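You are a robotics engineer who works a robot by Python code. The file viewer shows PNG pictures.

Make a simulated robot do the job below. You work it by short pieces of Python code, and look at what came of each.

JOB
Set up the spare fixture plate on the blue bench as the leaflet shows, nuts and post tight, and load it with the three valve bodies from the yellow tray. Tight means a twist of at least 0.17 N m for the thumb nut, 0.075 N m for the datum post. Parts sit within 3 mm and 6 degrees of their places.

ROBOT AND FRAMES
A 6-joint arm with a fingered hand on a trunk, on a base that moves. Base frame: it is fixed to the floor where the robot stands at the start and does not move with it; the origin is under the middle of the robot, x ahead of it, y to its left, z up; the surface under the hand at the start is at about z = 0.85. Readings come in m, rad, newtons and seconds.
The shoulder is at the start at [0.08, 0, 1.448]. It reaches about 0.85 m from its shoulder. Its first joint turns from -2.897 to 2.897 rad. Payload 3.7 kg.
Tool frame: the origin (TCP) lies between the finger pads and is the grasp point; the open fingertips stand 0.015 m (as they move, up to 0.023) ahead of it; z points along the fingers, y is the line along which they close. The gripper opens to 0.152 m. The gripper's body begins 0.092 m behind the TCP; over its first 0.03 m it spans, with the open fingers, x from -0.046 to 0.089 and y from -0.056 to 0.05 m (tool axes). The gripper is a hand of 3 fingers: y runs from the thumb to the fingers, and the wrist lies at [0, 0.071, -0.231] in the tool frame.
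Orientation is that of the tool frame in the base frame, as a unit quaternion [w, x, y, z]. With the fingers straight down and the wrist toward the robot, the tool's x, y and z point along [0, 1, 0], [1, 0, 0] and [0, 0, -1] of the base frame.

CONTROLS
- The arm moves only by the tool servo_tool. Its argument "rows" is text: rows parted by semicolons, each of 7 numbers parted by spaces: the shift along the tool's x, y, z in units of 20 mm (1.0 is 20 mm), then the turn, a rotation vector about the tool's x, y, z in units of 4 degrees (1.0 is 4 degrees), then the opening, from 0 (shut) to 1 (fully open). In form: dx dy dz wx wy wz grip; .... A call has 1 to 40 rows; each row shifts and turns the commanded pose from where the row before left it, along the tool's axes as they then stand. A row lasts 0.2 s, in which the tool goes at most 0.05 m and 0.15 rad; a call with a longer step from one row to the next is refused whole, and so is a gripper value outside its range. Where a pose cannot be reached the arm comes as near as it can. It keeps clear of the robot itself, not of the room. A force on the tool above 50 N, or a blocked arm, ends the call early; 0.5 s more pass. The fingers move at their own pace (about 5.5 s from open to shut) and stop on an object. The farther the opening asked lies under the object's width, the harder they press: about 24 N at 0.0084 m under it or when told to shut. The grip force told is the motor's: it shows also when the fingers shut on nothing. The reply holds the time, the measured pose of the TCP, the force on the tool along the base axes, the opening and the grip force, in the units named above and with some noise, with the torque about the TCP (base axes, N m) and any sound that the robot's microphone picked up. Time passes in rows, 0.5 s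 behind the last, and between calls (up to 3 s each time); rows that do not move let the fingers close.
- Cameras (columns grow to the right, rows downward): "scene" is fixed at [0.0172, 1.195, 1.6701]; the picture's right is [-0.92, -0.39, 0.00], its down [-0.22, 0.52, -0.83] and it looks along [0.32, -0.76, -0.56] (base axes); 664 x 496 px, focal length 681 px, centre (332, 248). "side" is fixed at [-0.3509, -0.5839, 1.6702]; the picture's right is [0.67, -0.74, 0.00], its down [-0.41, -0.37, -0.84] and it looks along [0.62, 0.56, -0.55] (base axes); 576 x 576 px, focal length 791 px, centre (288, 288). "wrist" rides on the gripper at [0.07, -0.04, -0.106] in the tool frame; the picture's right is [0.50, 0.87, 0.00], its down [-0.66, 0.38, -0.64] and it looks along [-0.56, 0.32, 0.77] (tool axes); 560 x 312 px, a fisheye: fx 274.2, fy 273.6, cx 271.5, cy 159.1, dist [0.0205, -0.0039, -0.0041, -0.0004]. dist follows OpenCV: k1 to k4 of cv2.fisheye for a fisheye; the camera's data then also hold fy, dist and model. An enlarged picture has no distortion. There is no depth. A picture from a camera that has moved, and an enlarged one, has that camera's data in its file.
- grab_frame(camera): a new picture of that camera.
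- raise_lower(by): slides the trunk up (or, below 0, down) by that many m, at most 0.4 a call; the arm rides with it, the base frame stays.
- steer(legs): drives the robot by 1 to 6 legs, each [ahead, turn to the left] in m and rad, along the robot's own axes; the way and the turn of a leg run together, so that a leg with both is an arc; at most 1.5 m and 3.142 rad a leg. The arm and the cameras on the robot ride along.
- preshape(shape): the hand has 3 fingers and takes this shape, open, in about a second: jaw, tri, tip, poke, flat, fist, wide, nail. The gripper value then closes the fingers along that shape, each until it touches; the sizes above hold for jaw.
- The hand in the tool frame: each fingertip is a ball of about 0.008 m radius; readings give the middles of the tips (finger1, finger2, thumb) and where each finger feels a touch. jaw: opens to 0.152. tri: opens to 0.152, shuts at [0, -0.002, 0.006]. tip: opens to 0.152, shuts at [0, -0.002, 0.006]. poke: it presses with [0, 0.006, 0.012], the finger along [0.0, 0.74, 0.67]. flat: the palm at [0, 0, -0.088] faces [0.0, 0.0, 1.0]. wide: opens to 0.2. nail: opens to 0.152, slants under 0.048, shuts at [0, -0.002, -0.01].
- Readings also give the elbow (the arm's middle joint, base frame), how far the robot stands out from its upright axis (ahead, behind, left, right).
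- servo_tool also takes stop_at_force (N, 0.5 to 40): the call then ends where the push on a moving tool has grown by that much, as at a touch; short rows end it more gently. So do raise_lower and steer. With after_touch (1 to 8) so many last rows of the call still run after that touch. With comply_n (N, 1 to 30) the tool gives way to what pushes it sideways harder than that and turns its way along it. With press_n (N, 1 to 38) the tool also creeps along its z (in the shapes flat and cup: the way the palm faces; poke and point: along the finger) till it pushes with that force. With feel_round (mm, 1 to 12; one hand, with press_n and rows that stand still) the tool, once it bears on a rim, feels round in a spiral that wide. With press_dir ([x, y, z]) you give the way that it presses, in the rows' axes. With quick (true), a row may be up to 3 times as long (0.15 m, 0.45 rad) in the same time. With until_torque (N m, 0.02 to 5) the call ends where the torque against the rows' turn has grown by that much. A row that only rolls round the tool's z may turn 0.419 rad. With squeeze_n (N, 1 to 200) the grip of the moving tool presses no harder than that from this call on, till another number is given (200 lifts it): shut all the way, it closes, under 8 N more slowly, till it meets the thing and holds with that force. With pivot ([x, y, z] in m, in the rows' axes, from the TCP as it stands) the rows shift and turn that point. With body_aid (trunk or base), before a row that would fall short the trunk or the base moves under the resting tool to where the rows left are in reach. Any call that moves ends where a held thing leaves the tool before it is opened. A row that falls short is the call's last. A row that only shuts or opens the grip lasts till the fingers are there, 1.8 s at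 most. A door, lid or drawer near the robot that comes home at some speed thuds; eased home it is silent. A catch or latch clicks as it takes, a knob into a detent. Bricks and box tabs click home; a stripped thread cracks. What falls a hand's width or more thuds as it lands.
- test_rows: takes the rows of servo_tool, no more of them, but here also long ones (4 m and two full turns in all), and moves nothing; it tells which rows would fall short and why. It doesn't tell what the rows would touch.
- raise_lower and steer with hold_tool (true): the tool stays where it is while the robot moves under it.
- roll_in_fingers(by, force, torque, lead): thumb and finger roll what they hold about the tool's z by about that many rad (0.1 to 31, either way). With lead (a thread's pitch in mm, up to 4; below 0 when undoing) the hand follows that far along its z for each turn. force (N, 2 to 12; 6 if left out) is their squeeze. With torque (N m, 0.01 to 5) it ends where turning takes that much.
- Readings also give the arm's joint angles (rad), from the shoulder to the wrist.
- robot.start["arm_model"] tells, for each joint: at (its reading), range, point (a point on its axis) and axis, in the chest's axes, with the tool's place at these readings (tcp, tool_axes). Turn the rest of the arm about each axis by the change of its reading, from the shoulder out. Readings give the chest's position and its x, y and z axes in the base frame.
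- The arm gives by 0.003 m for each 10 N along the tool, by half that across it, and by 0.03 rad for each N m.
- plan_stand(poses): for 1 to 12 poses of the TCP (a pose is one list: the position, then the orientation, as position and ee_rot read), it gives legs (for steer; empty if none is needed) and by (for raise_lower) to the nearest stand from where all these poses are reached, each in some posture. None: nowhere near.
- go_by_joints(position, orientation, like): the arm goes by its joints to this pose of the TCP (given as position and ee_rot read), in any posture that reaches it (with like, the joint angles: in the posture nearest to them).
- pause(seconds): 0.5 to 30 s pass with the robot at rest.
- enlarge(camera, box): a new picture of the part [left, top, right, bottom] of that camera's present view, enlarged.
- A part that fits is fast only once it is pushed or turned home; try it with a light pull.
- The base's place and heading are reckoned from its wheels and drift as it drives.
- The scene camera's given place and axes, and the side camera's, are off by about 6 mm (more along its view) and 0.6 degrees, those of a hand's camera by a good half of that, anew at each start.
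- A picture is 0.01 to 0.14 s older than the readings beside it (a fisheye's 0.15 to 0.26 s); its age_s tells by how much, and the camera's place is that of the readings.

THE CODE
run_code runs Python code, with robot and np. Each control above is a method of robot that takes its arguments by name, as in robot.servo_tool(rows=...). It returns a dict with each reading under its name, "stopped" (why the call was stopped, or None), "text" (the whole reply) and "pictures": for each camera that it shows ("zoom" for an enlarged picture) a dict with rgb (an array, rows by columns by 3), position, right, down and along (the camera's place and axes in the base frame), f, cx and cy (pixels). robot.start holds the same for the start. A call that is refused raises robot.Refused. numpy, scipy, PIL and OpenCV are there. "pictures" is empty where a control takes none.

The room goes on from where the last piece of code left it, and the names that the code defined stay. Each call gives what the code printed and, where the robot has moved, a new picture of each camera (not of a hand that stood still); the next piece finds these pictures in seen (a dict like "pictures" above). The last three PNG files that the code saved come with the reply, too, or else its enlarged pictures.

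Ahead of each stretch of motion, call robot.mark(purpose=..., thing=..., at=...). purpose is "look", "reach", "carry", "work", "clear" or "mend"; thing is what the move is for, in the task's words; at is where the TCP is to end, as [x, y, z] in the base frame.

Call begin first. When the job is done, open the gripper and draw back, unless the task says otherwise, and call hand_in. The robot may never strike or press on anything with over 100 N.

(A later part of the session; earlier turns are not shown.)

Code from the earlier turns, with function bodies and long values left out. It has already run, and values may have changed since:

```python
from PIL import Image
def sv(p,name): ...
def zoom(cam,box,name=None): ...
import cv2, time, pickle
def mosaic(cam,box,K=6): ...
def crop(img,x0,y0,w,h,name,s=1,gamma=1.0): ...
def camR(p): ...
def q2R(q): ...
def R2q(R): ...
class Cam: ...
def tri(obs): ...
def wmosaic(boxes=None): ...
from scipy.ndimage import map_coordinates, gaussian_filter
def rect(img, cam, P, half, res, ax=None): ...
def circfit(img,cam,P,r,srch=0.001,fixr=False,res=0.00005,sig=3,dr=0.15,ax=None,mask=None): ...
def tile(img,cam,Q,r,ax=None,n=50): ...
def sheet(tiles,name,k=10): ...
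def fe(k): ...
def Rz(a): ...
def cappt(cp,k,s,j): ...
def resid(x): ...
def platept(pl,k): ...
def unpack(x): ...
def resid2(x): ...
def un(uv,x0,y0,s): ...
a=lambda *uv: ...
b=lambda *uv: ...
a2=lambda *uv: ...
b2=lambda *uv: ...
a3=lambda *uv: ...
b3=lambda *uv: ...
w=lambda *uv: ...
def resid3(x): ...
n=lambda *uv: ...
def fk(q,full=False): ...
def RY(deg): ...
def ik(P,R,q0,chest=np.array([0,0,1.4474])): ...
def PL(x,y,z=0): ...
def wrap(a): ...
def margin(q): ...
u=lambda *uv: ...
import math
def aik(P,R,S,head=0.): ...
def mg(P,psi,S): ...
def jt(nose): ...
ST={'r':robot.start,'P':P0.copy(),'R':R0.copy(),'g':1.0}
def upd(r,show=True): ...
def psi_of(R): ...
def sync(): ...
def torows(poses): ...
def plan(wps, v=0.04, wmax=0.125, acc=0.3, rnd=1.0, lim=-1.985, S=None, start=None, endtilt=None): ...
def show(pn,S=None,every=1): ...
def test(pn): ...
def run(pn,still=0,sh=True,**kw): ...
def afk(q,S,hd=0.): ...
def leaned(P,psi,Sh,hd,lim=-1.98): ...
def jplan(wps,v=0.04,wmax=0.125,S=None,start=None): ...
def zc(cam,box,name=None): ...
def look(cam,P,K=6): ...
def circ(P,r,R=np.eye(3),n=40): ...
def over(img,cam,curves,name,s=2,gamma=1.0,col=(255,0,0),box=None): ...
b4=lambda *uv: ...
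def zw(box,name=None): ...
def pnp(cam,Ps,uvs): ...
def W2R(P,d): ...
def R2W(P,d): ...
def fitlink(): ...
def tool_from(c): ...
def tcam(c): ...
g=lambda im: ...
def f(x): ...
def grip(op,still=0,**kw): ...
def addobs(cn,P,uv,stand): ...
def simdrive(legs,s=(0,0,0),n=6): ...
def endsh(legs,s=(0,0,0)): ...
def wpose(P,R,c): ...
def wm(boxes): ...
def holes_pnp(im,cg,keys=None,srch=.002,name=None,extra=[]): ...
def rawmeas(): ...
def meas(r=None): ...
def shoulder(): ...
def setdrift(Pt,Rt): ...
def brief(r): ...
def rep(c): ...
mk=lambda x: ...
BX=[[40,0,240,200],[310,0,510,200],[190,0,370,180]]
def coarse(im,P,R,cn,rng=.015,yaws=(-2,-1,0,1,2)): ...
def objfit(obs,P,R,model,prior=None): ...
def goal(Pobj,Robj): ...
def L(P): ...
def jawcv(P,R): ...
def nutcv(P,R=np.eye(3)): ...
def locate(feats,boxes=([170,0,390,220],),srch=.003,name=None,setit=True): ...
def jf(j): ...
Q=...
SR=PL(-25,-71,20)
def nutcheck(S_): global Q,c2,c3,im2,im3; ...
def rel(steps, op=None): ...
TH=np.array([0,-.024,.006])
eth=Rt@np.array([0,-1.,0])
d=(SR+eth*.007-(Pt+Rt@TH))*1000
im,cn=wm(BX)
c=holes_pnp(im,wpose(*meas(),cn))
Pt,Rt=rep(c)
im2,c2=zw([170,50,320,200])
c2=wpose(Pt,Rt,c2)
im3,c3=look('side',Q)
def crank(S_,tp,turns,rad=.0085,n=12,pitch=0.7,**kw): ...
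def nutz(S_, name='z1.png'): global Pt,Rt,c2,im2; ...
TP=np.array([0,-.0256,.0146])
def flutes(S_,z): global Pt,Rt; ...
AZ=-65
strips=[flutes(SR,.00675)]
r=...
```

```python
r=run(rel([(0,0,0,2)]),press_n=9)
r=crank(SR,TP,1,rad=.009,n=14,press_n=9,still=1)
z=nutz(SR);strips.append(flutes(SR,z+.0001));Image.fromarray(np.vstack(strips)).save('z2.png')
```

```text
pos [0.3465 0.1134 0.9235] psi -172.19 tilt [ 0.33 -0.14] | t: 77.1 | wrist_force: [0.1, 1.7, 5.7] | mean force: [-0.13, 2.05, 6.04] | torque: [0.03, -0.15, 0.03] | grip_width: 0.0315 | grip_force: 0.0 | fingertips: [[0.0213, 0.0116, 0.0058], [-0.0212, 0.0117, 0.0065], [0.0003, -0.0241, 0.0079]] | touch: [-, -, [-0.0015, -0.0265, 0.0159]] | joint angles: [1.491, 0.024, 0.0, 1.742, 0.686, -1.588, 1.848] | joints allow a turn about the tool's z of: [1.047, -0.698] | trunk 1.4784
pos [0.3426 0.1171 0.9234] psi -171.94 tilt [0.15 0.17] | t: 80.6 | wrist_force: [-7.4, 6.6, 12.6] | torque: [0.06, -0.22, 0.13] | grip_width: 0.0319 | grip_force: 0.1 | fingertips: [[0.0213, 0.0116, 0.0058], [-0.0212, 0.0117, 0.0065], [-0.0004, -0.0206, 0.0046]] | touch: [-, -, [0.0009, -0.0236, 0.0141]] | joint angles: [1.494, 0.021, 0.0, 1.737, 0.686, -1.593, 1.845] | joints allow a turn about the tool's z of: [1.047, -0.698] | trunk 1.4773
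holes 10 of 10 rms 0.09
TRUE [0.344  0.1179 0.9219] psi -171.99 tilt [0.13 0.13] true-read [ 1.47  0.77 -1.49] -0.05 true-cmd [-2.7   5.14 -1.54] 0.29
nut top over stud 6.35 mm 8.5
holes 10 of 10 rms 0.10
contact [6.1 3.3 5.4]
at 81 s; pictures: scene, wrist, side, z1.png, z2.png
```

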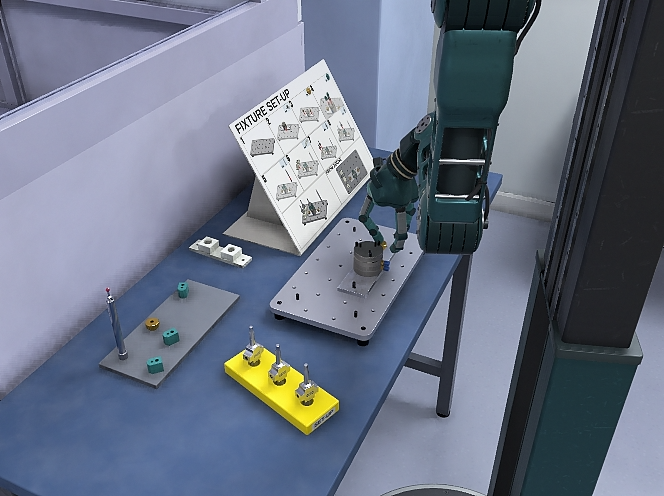

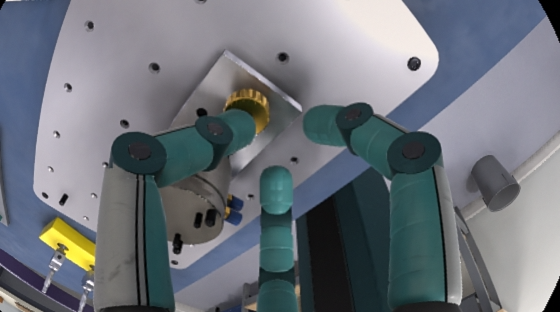

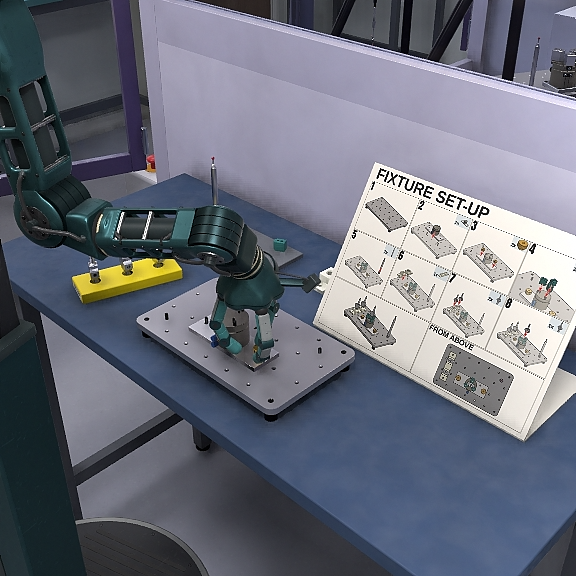

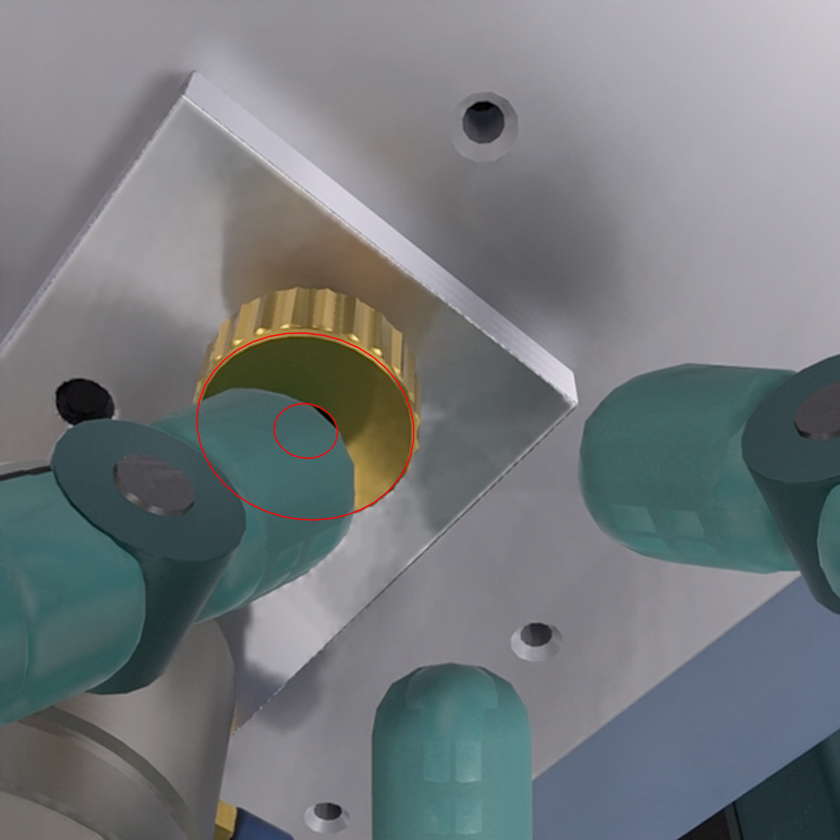

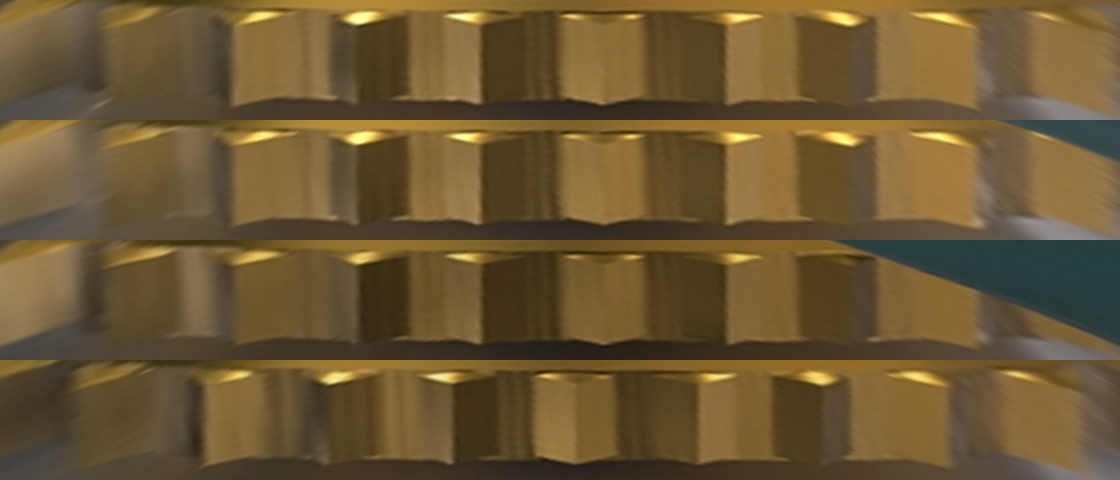

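```python
robot.mark(purpose='reach',thing='thumb nut',at=L([*SR[:2],.9105]))
d=(SR-ST['P'])*1000
r=run(rel([(-1,2,5,2),(d[0]+1,d[1]-2,0,4,20)],op=.031),still=2)
z=nutz(SR)
ST['P'],ST['R'],ST['psi']=Pt,Rt,psi_of(Rt)
pn=plan([([*SR[:2],.9105],-129.5,.031)],lim=-2.004);show(pn)
r=run(pn,still=2)
z=nutz(SR)
im3,c3=look('side',SR+[0,0,.02]);over(im3,c3,[],'z2.png',2,.7)
im2,c2=zw([100,80,320,300],'z3.png')
```

```text
pos [0.3639 0.1178 0.9237] psi -152.31 tilt [ 0.1  -0.06] | t: 82.4 | wrist_force: [1.1, 0.5, -0.2] | mean force: [0.15, 0.15, 0.12] | torque: [0.0, -0.02, -0.01] | grip_width: 0.0322 | grip_force: 0.0 | fingertips: [[0.0213, 0.0116, 0.0058], [-0.0212, 0.0117, 0.0065], [-0.0006, -0.0237, 0.0059]] | joint angles: [1.436, 0.099, 0.0, 1.649, 0.71, -1.761, 1.616] | joints allow a turn about the tool's z of: [1.222, -0.349] | trunk 1.4786
holes 11 of 11 rms 0.10
TRUE [0.3643 0.1187 0.9232] psi -152.27 tilt [ 0.03 -0.32] true-read [ 0.44  0.94 -0.54] 0.05 true-cmd [ 1.02  0.48 -5.28] 0.01
nut top over stud 6.50 mm 15.4
0 [0.3643 0.1187 0.9227] psi -151 tilt 0.0 g 0.031 w 0.01 (array([ 1.44,  0.1 ,  0.  ,  1.64,  0.71, -1.77,  1.6 ]), 0.33)
1 [0.3641 0.1186 0.92  ] psi -147 tilt 0.0 g 0.031 w 0.08 (array([ 1.44,  0.12,  0.  ,  1.61,  0.71, -1.81,  1.53]), 0.34)
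2 [0.3638 0.1185 0.9168] psi -141 tilt 0.0 g 0.031 w 0.10 (array([ 1.43,  0.14,  0.  ,  1.57,  0.7 , -1.86,  1.44]), 0.35)
3 [0.3636 0.1183 0.9137] psi -135 tilt 0.0 g 0.031 w 0.10 (array([ 1.43,  0.16,  0.  ,  1.53,  0.68, -1.9 ,  1.35]), 0.35)
4 [0.3633 0.1182 0.911 ] psi -130 tilt 0.0 g 0.031 w 0.08 (array([ 1.42,  0.18,  0.  ,  1.5 ,  0.67, -1.94,  1.28]), 0.36)
5 [0.3633 0.1182 0.9105] psi -129 tilt 0.0 g 0.031 w 0.01 (array([ 1.42,  0.18,  0.  ,  1.49,  0.66, -1.95,  1.27]), 0.36)
pos [0.3625 0.1172 0.91  ] psi -129.41 tilt [0. 0.] | t: 84.1 | wrist_force: [0.1, 0.4, 0.2] | mean force: [-0.37, -0.06, -0.03] | torque: [0.01, 0.01, 0.01] | grip_width: 0.0322 | grip_force: 0.1 | fingertips: [[0.0213, 0.0116, 0.0058], [-0.0212, 0.0117, 0.0065], [-0.0006, -0.0237, 0.0059]] | joint angles: [1.422, 0.18, 0.0, 1.492, 0.665, -1.95, 1.264] | joints allow a turn about the tool's z of: [1.745, 0.0] | trunk 1.4786
holes 8 of 8 rms 0.08
TRUE [0.3622 0.1184 0.9098] psi -129.46 tilt [ 0.13 -0.  ] true-read [-0.3   1.19 -0.16] -0.05 true-cmd [-1.12  0.13 -0.66] 0.04
nut top over stud 6.45 mm 29.5
at 84 s; pictures: scene, wrist, side, z1.png, z2.png, z3.png
```

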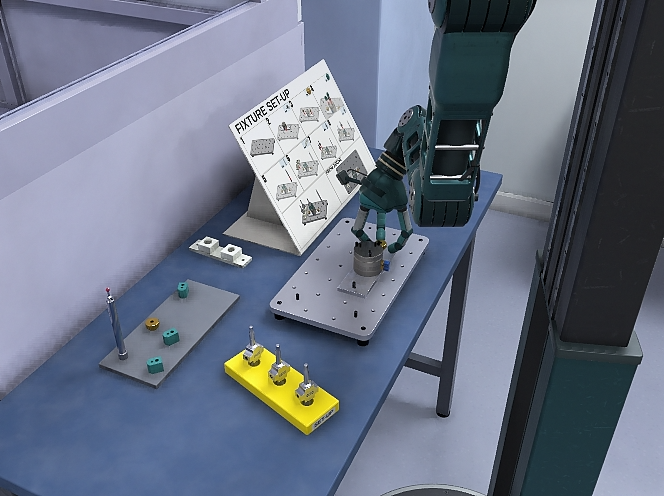

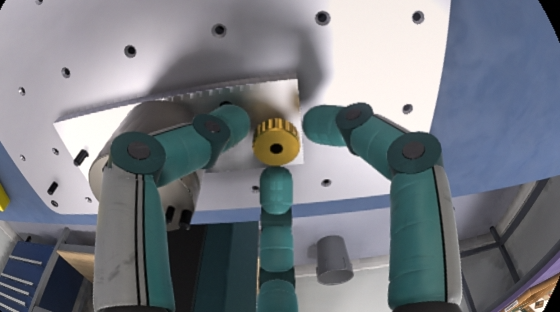

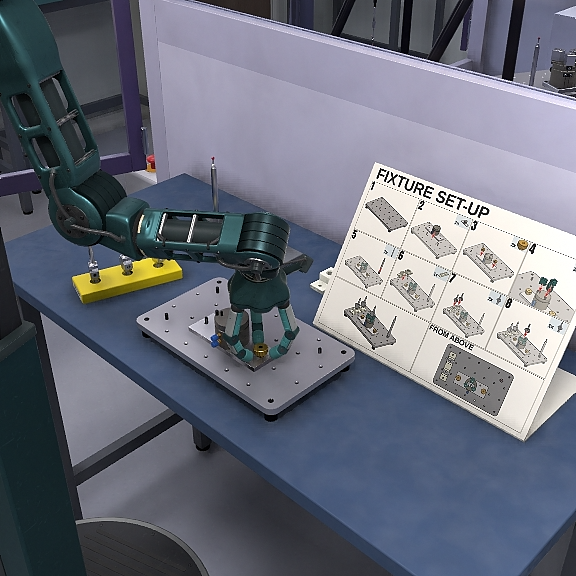

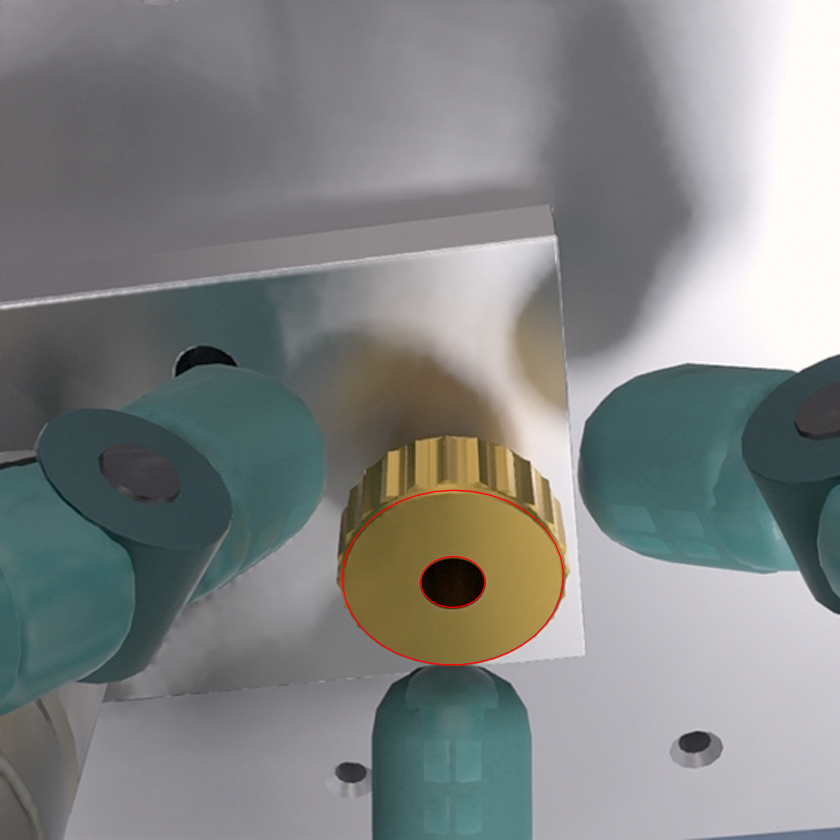

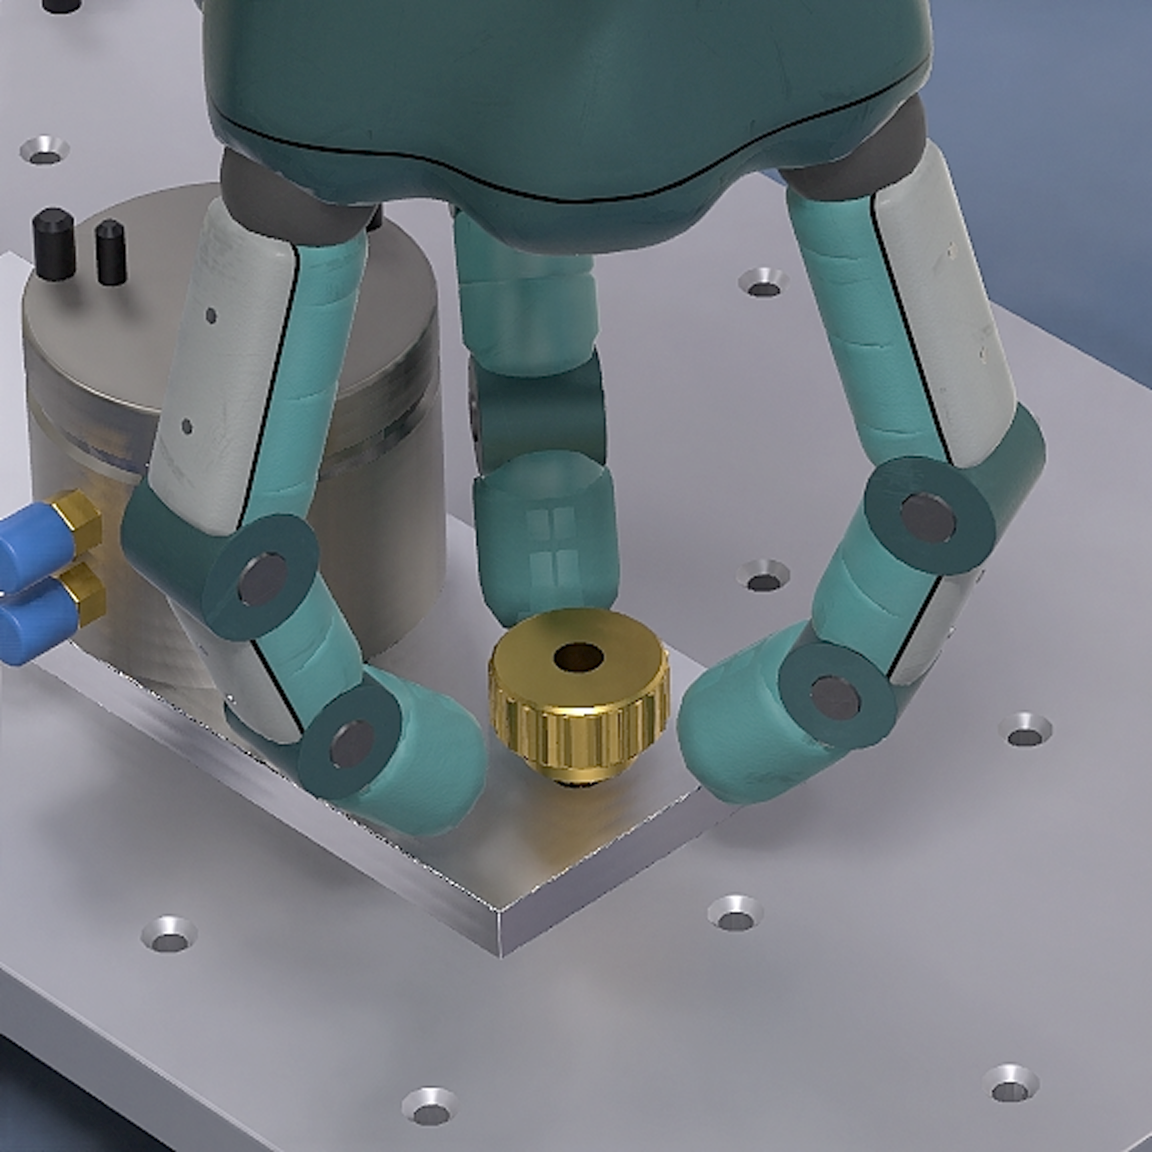

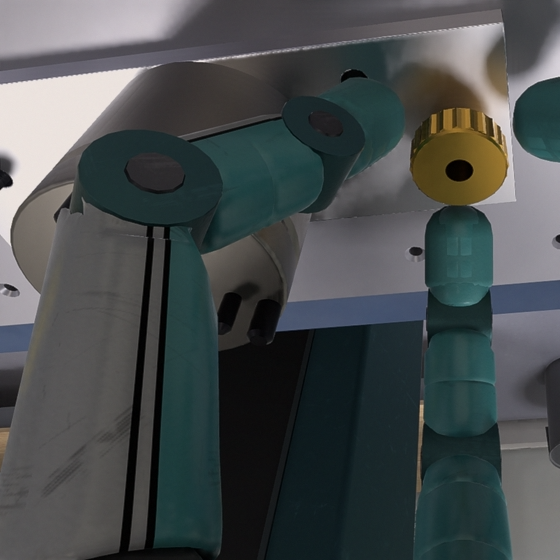

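```python
robot.mark(purpose='work',thing='thumb nut',at=L([*SR[:2],.9065]))
def rowsrun(rows,sh=True,**kw):
    s='; '.join(' '.join('%.4f'%v for v in r_) for r_ in rows)
    r=upd(robot.servo_tool(rows=s,**kw),sh);ST['g']=rows[-1][6];sync();ST['psi']=psi_of(ST['R']);return r
def row(d=(0,0,0),w=0,op=0): return [d[0]/20,d[1]/20,d[2]/20,0,0,w/4,op/.152]
d=Rt.T@np.array([0.8,0,0])
r=rowsrun([row(d,0,.031),row(),row(w=16),row(w=16),row(w=16),row(),row()],squeeze_n=8,until_torque=0.2)
z=nutz(SR)
im3,c3=look('scene',SR+[0,0,.02]);over(im3,c3,[],'z2.png',2,.7)
```

```text
pos [0.3636 0.1177 0.91  ] psi -177.79 tilt [0.08 0.24] | t: 86.8 | wrist_force: [-0.3, -1.4, 0.6] | mean force: [-0.11, -0.79, 0.03] | torque: [-0.02, 0.02, 0.08] | grip_width: 0.019 | grip_force: 5.9 | fingertips: [[0.0158, 0.0089, 0.0062], [-0.0151, 0.0085, 0.0067], [0.0002, -0.0171, 0.0066]] | touch: [[0.0097, 0.0063, 0.0051], [-0.0098, 0.0069, 0.0067], [0.0, -0.0114, 0.0054]] | joint angles: [1.428, 0.012, 0.0, 1.703, 0.651, -1.457, 1.946] | joints allow a turn about the tool's z of: [0.873, -0.873] | trunk 1.4785
holes 8 of 8 rms 0.10
TRUE [0.364  0.1184 0.9098] psi -177.77 tilt [-0.02  0.25] true-read [ 0.42  0.77 -0.15] 0.02 true-cmd [ 0.42  0.77 -0.15] 0.02
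nut top over stud 6.25 mm 25.0
at 87 s; pictures: scene, wrist, side, z1.png, z2.png
```

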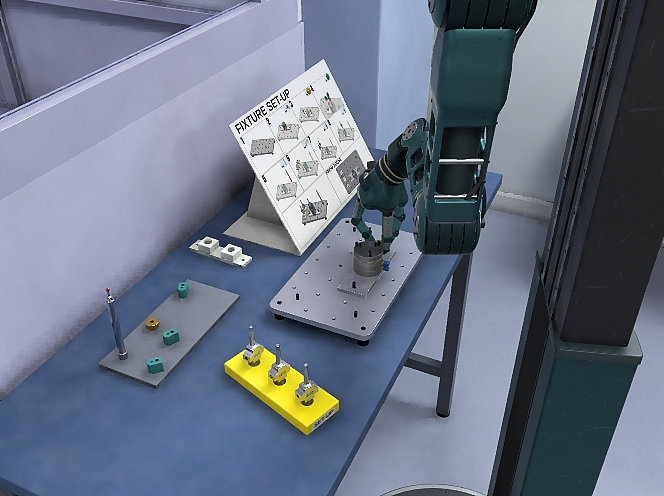

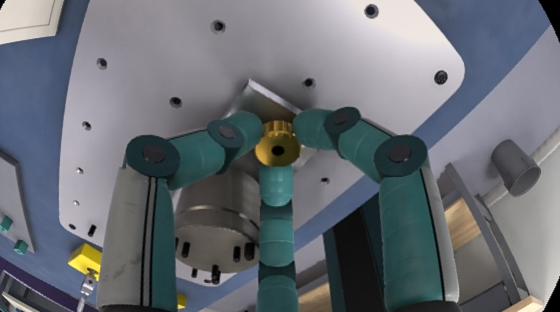

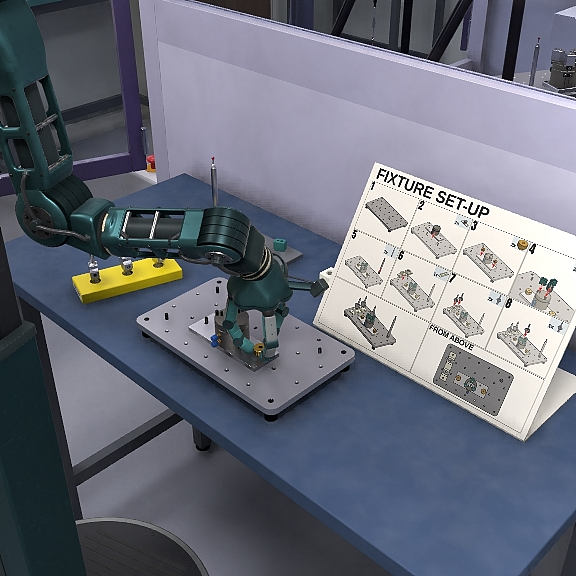

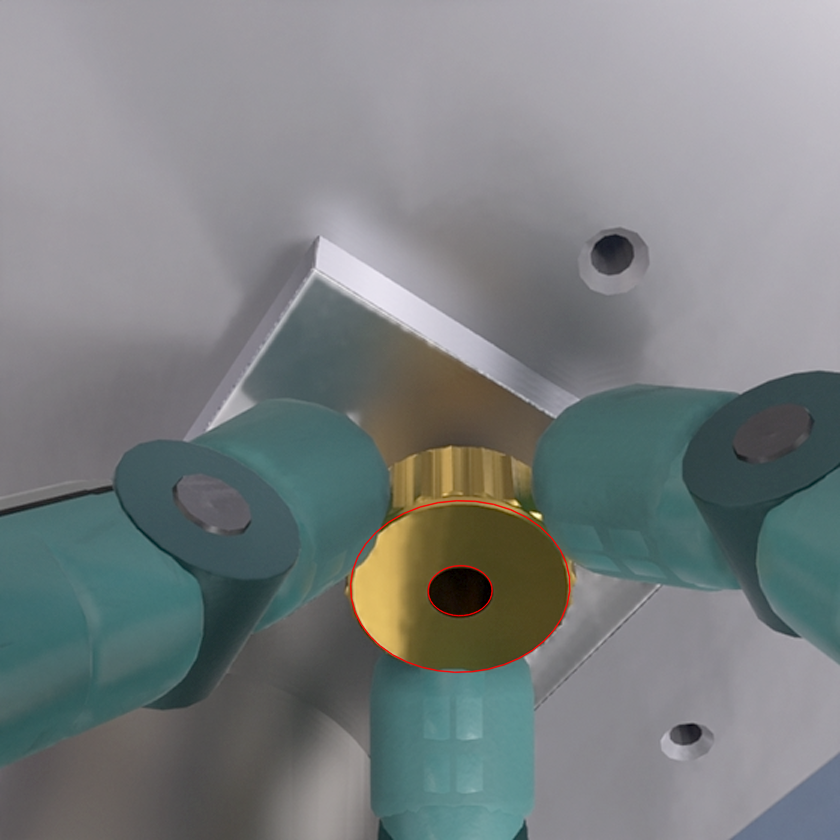

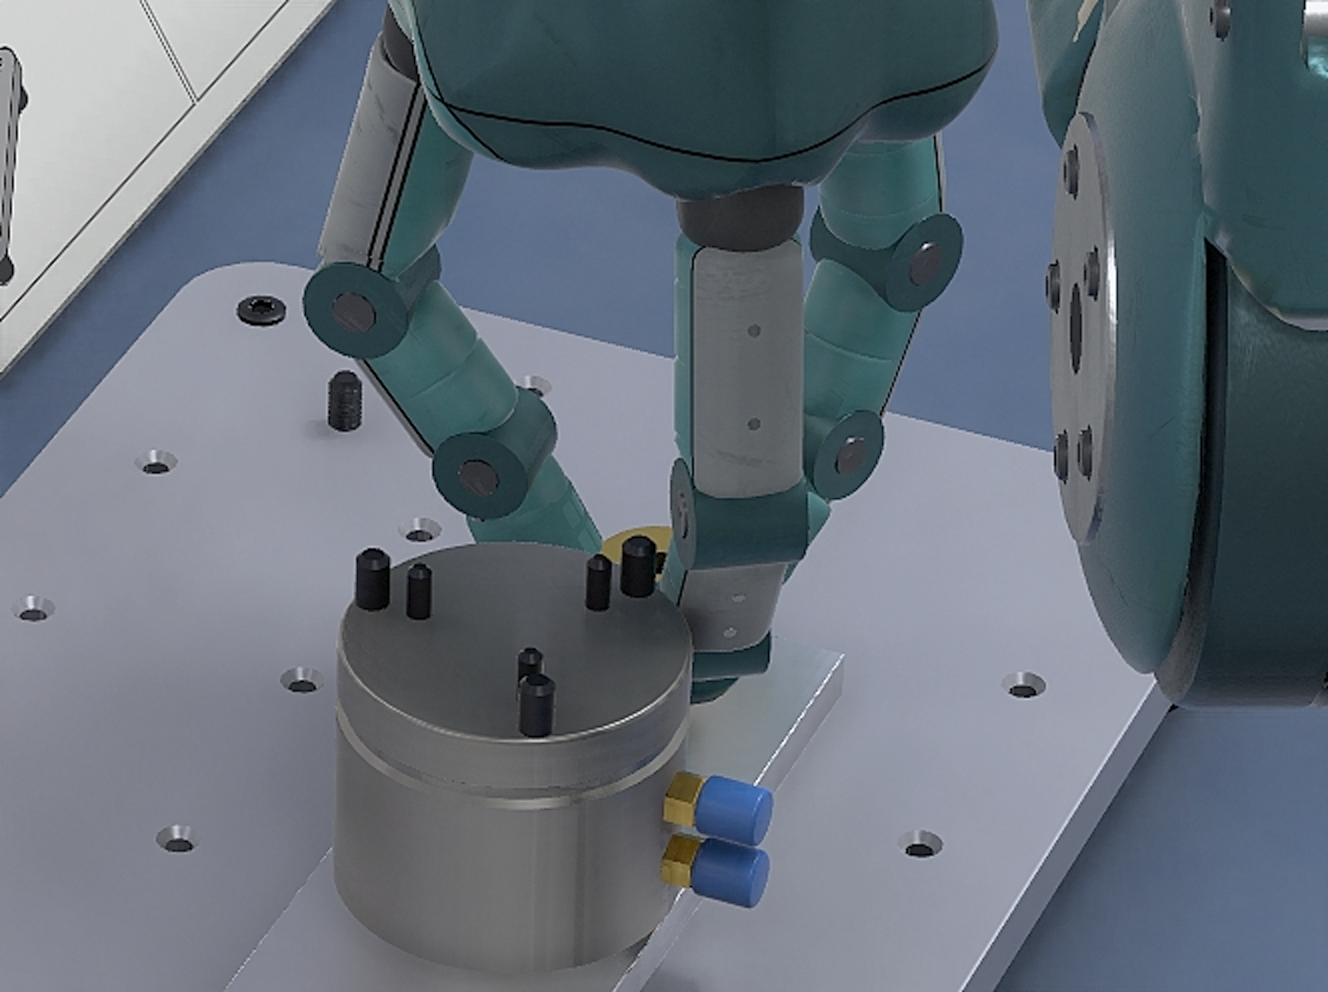

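```python
def strokes(n,A=48,dz=0.2,op=.030,first=0,k=3):
    R_=[]
    for i in range(n):
        B=A+(first if i==0 else 0)
        R_+=[row(op=op)]+[row(w=-B/k,op=op)]*k+[row((0,0,dz),0,op),row()]+[row(w=A/k)]*k+[row()]
    return R_
r=rowsrun(strokes(4,first=1.5),squeeze_n=10)
z=nutz(SR)
```

```text
pos [0.3627 0.1178 0.9094] psi -176.01 tilt [0.16 0.17] | t: 102.3 | wrist_force: [-0.8, -0.3, 0.0] | torque: [0.0, -0.04, 0.0] | grip_width: 0.0211 | grip_force: 10.4 | fingertips: [[0.0145, 0.0095, 0.0047], [-0.0151, 0.0085, 0.0067], [0.0002, -0.0171, 0.0066]] | touch: [[0.0106, 0.0059, 0.005], [-0.0104, 0.006, 0.0058], [0.0005, -0.0124, 0.0052]] | joint angles: [1.435, 0.017, 0.0, 1.696, 0.663, -1.475, 1.916] | joints allow a turn about the tool's z of: [0.873, -0.873] | trunk 1.4785
holes 7 of 7 rms 0.10
TRUE [0.3632 0.1181 0.9093] psi -176.10 tilt [0.2  0.19] true-read [ 0.55  0.34 -0.1 ] -0.09 true-cmd [ 0.55  0.34 -0.1 ] -0.09
nut top over stud 5.75 mm 24.1
at 102 s; pictures: scene, wrist, side, z1.png
```

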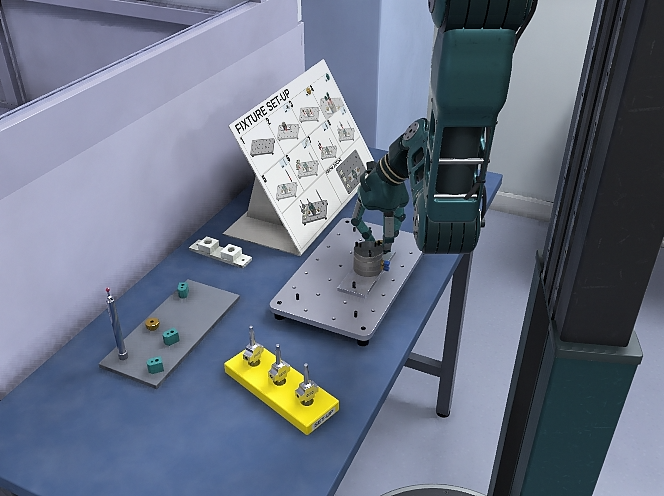

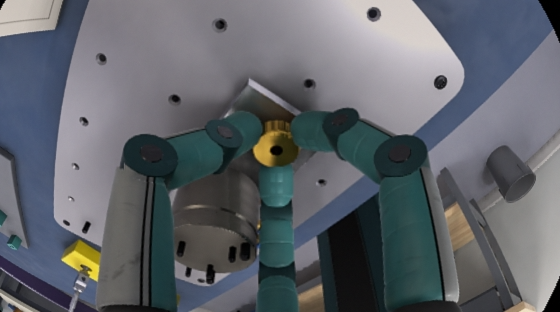

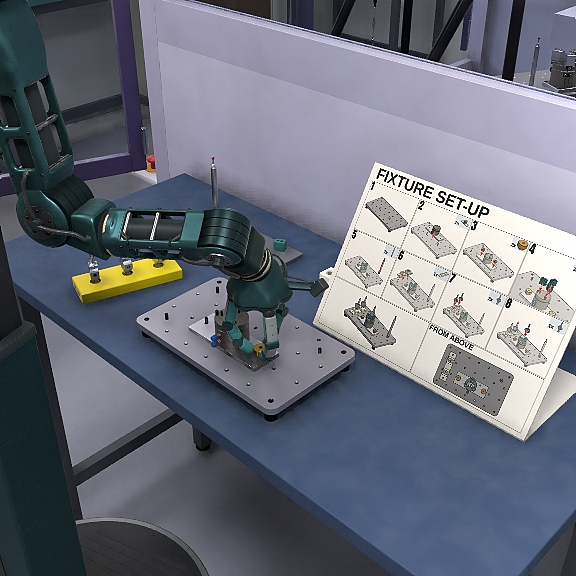

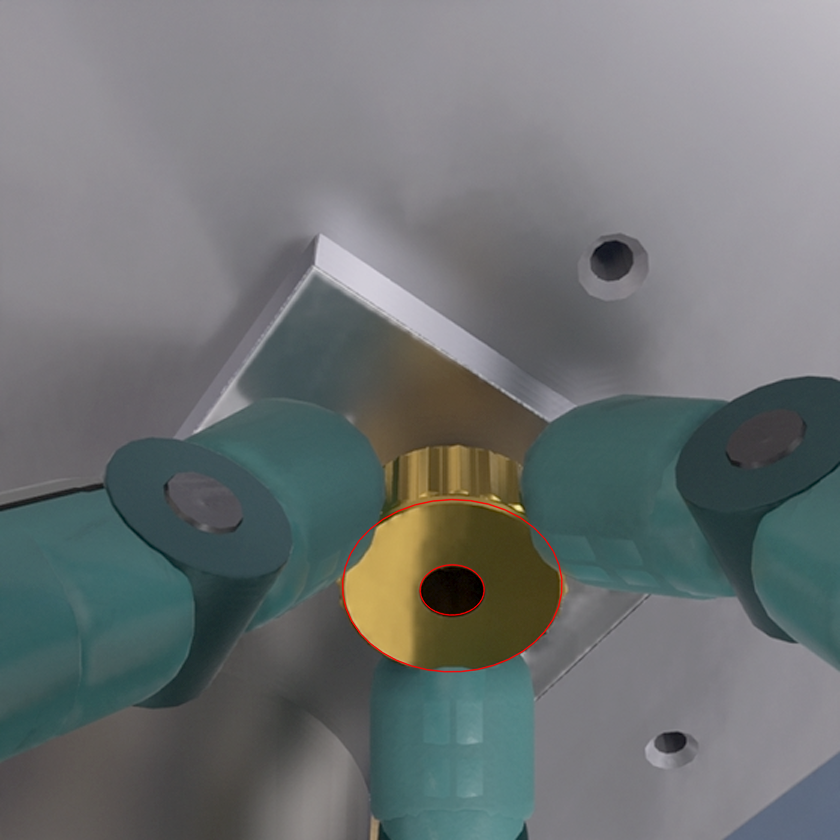

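```python
def rundown(S_,z,A=48,zend=.0032,**kw):
    per=A/360*1e-3
    while True:
        n=min(4,int((z-zend)/per))
        if n<1: break
        r=rowsrun(strokes(n,A,dz=per*1000,**kw),squeeze_n=10,sh=False);print(r['t'],r['torque'],r['wrist_force'],r['stopped'],r.get('sound'))
        z1=nutz(S_)
        if r['stopped'] or z-z1<0.4*n*per-.0001: z=z1;break
        z=z1
    return z
z=rundown(SR,z)
im3,c3=look('side',SR);over(im3,c3,[],'z2.png',2,.7)
```

```text
117.5 [-0.02, -0.05, 0.04] [0.3, -1.0, 0.0] None None
holes 3 of 3 rms 0.00
TRUE [0.369  0.1162 0.9165] psi -173.34 tilt [-9.77  6.11] true-read [ 5.26 -1.23  5.91] 2.90 true-cmd [ 5.26 -1.23  5.91] 2.90
nut top over stud 9.95 mm 5.7
at 118 s; pictures: scene, wrist, side, z1.png, z2.png
```

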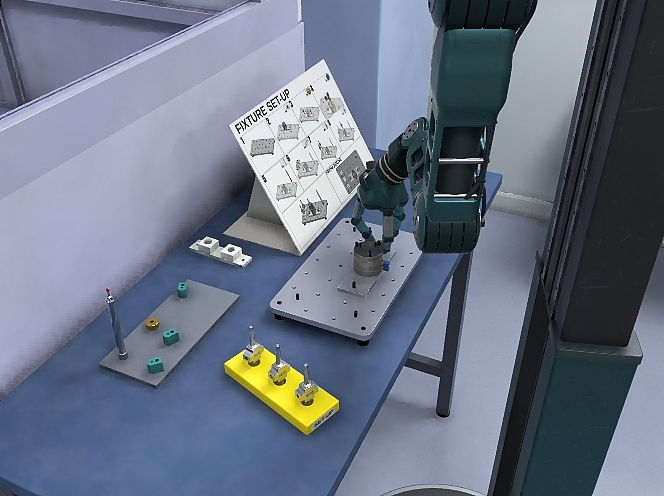

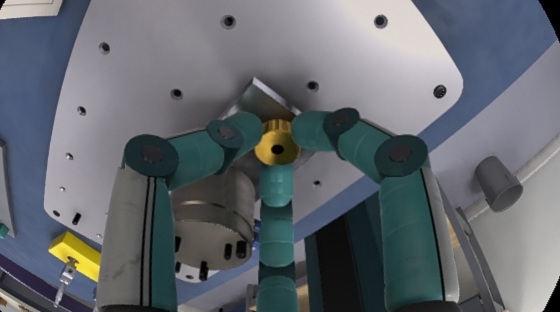

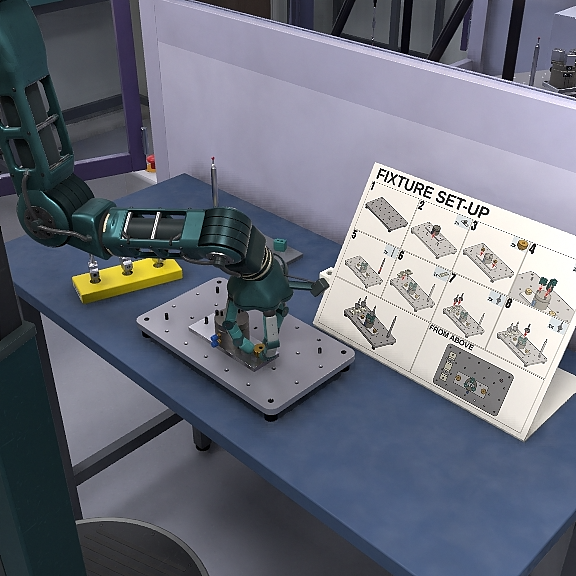

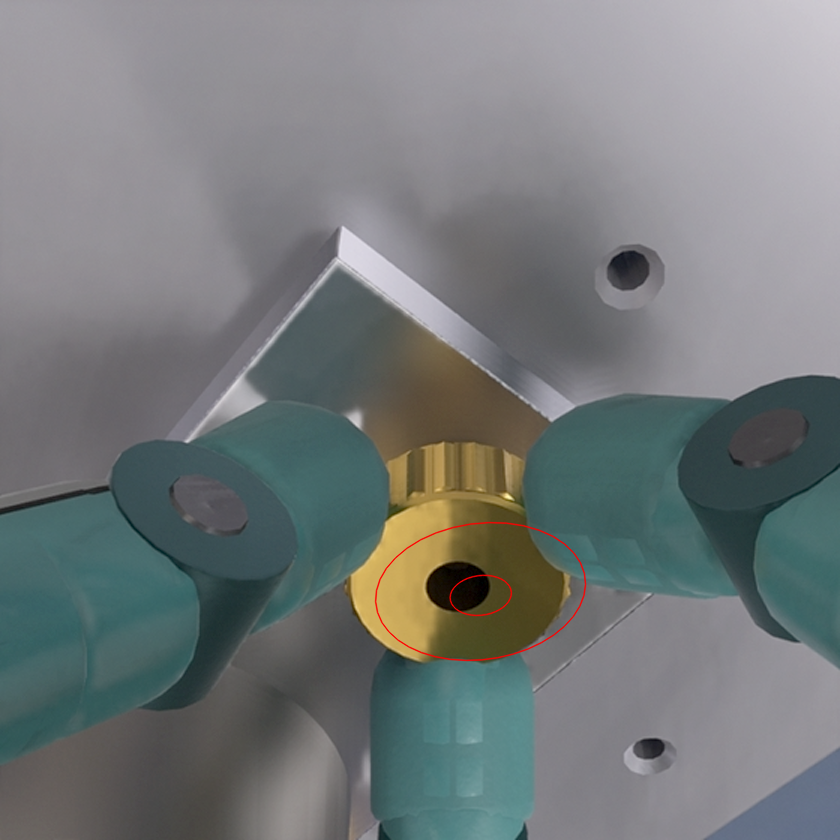

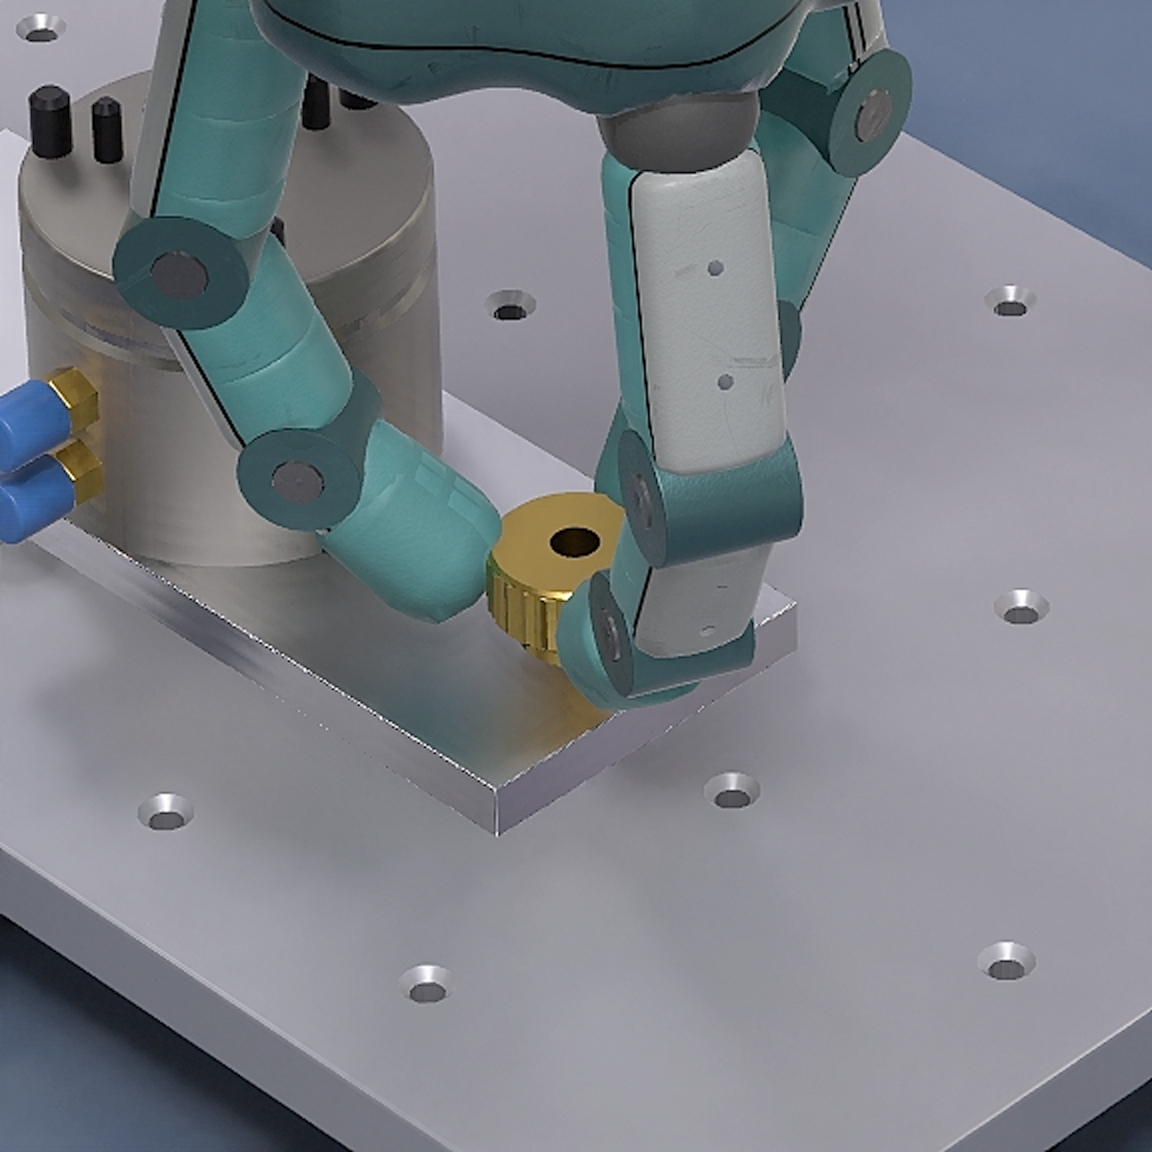

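```python
def nutz2(S_,cam='side',name='z1.png'):
    im,c=look(cam,S_);I=im.astype(float).mean(2);t=np.linspace(0,2*np.pi,60);e=np.c_[np.cos(t),np.sin(t),0*t];best=[]
    for z in np.arange(.001,.010,.00002):
        f=lambda r_:map_coordinates(I,c.proj(S_+[0,0,z]+e*r_).T[::-1],order=1)
        best.append((np.clip(f(.0035)-f(.0031),0,200).mean(),z))
    s,z=max(best);print('nut top over stud %.2f mm'%(z*1000),round(s,1))
    over(im,c,[circ(S_+[0,0,z],.0113),circ(S_+[0,0,z],.0033)],name,3,.7,box=(140,100,480,420));return z
def recenter(S_,ztcp,bias=np.array([0.0002,0.0007,-.0002])):
    p,R=meas();e=(np.r_[S_[:2],ztcp]-p-bias)*1000;e[:2]=np.where(np.abs(e[:2])>.6,e[:2]*.6,0);return R.T@np.clip(e,-2,2)
def rundown(S_,z,psi_end,A=48,zend=.0033,cam='side',**kw):
    per=A/360*1e-3
    while True:
        n=min(4,int((z-zend)/per))
        if n<1: break
        R_=strokes(n,A,dz=per*1000,first=float(np.clip(np.degrees(wrap(np.radians(psi_end-psi_of(meas()[1])))),-2,2)),**kw)
        d=recenter(S_,S_[2]+z+.0015);d=Rz(np.radians(A))@d
        R_[4]=row(d,0,R_[4][6]*.152)
        r=rowsrun(R_,squeeze_n=10,sh=False);print(r['t'],meas()[0],round(psi_of(meas()[1]),1),r['torque'],r['wrist_force'],r['stopped'],r.get('sound'))
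        z1=nutz2(S_,cam)
        if r['stopped'] or z-z1<0.5*n*per-.00005: z=z1;break
        z=z1
    return z
z=nutz2(SR)
if .005<z<.006: z=rundown(SR,z,-176.2)
```

```text
nut top over stud 5.46 mm 82.4
132.7 [0.3633 0.1178 0.908 ] -175.8 [-0.01, 0.03, 0.02] [-1.1, 1.6, -0.3] None None
nut top over stud 5.00 mm 80.2
147.7 [0.3633 0.118  0.9084] -176.5 [-0.06, -0.02, 0.04] [1.0, -1.0, 0.1] None None
nut top over stud 4.44 mm 83.8
163.0 [0.3634 0.1175 0.9078] -176.2 [0.0, 0.03, 0.01] [0.1, -2.1, -0.9] None None
nut top over stud 3.94 mm 77.4
177.8 [0.3639 0.1169 0.9068] -176.2 [-0.02, -0.02, 0.05] [1.1, -1.7, -0.6] None None
nut top over stud 3.42 mm 83.1
at 178 s; pictures: scene, wrist, side, z1.png
```

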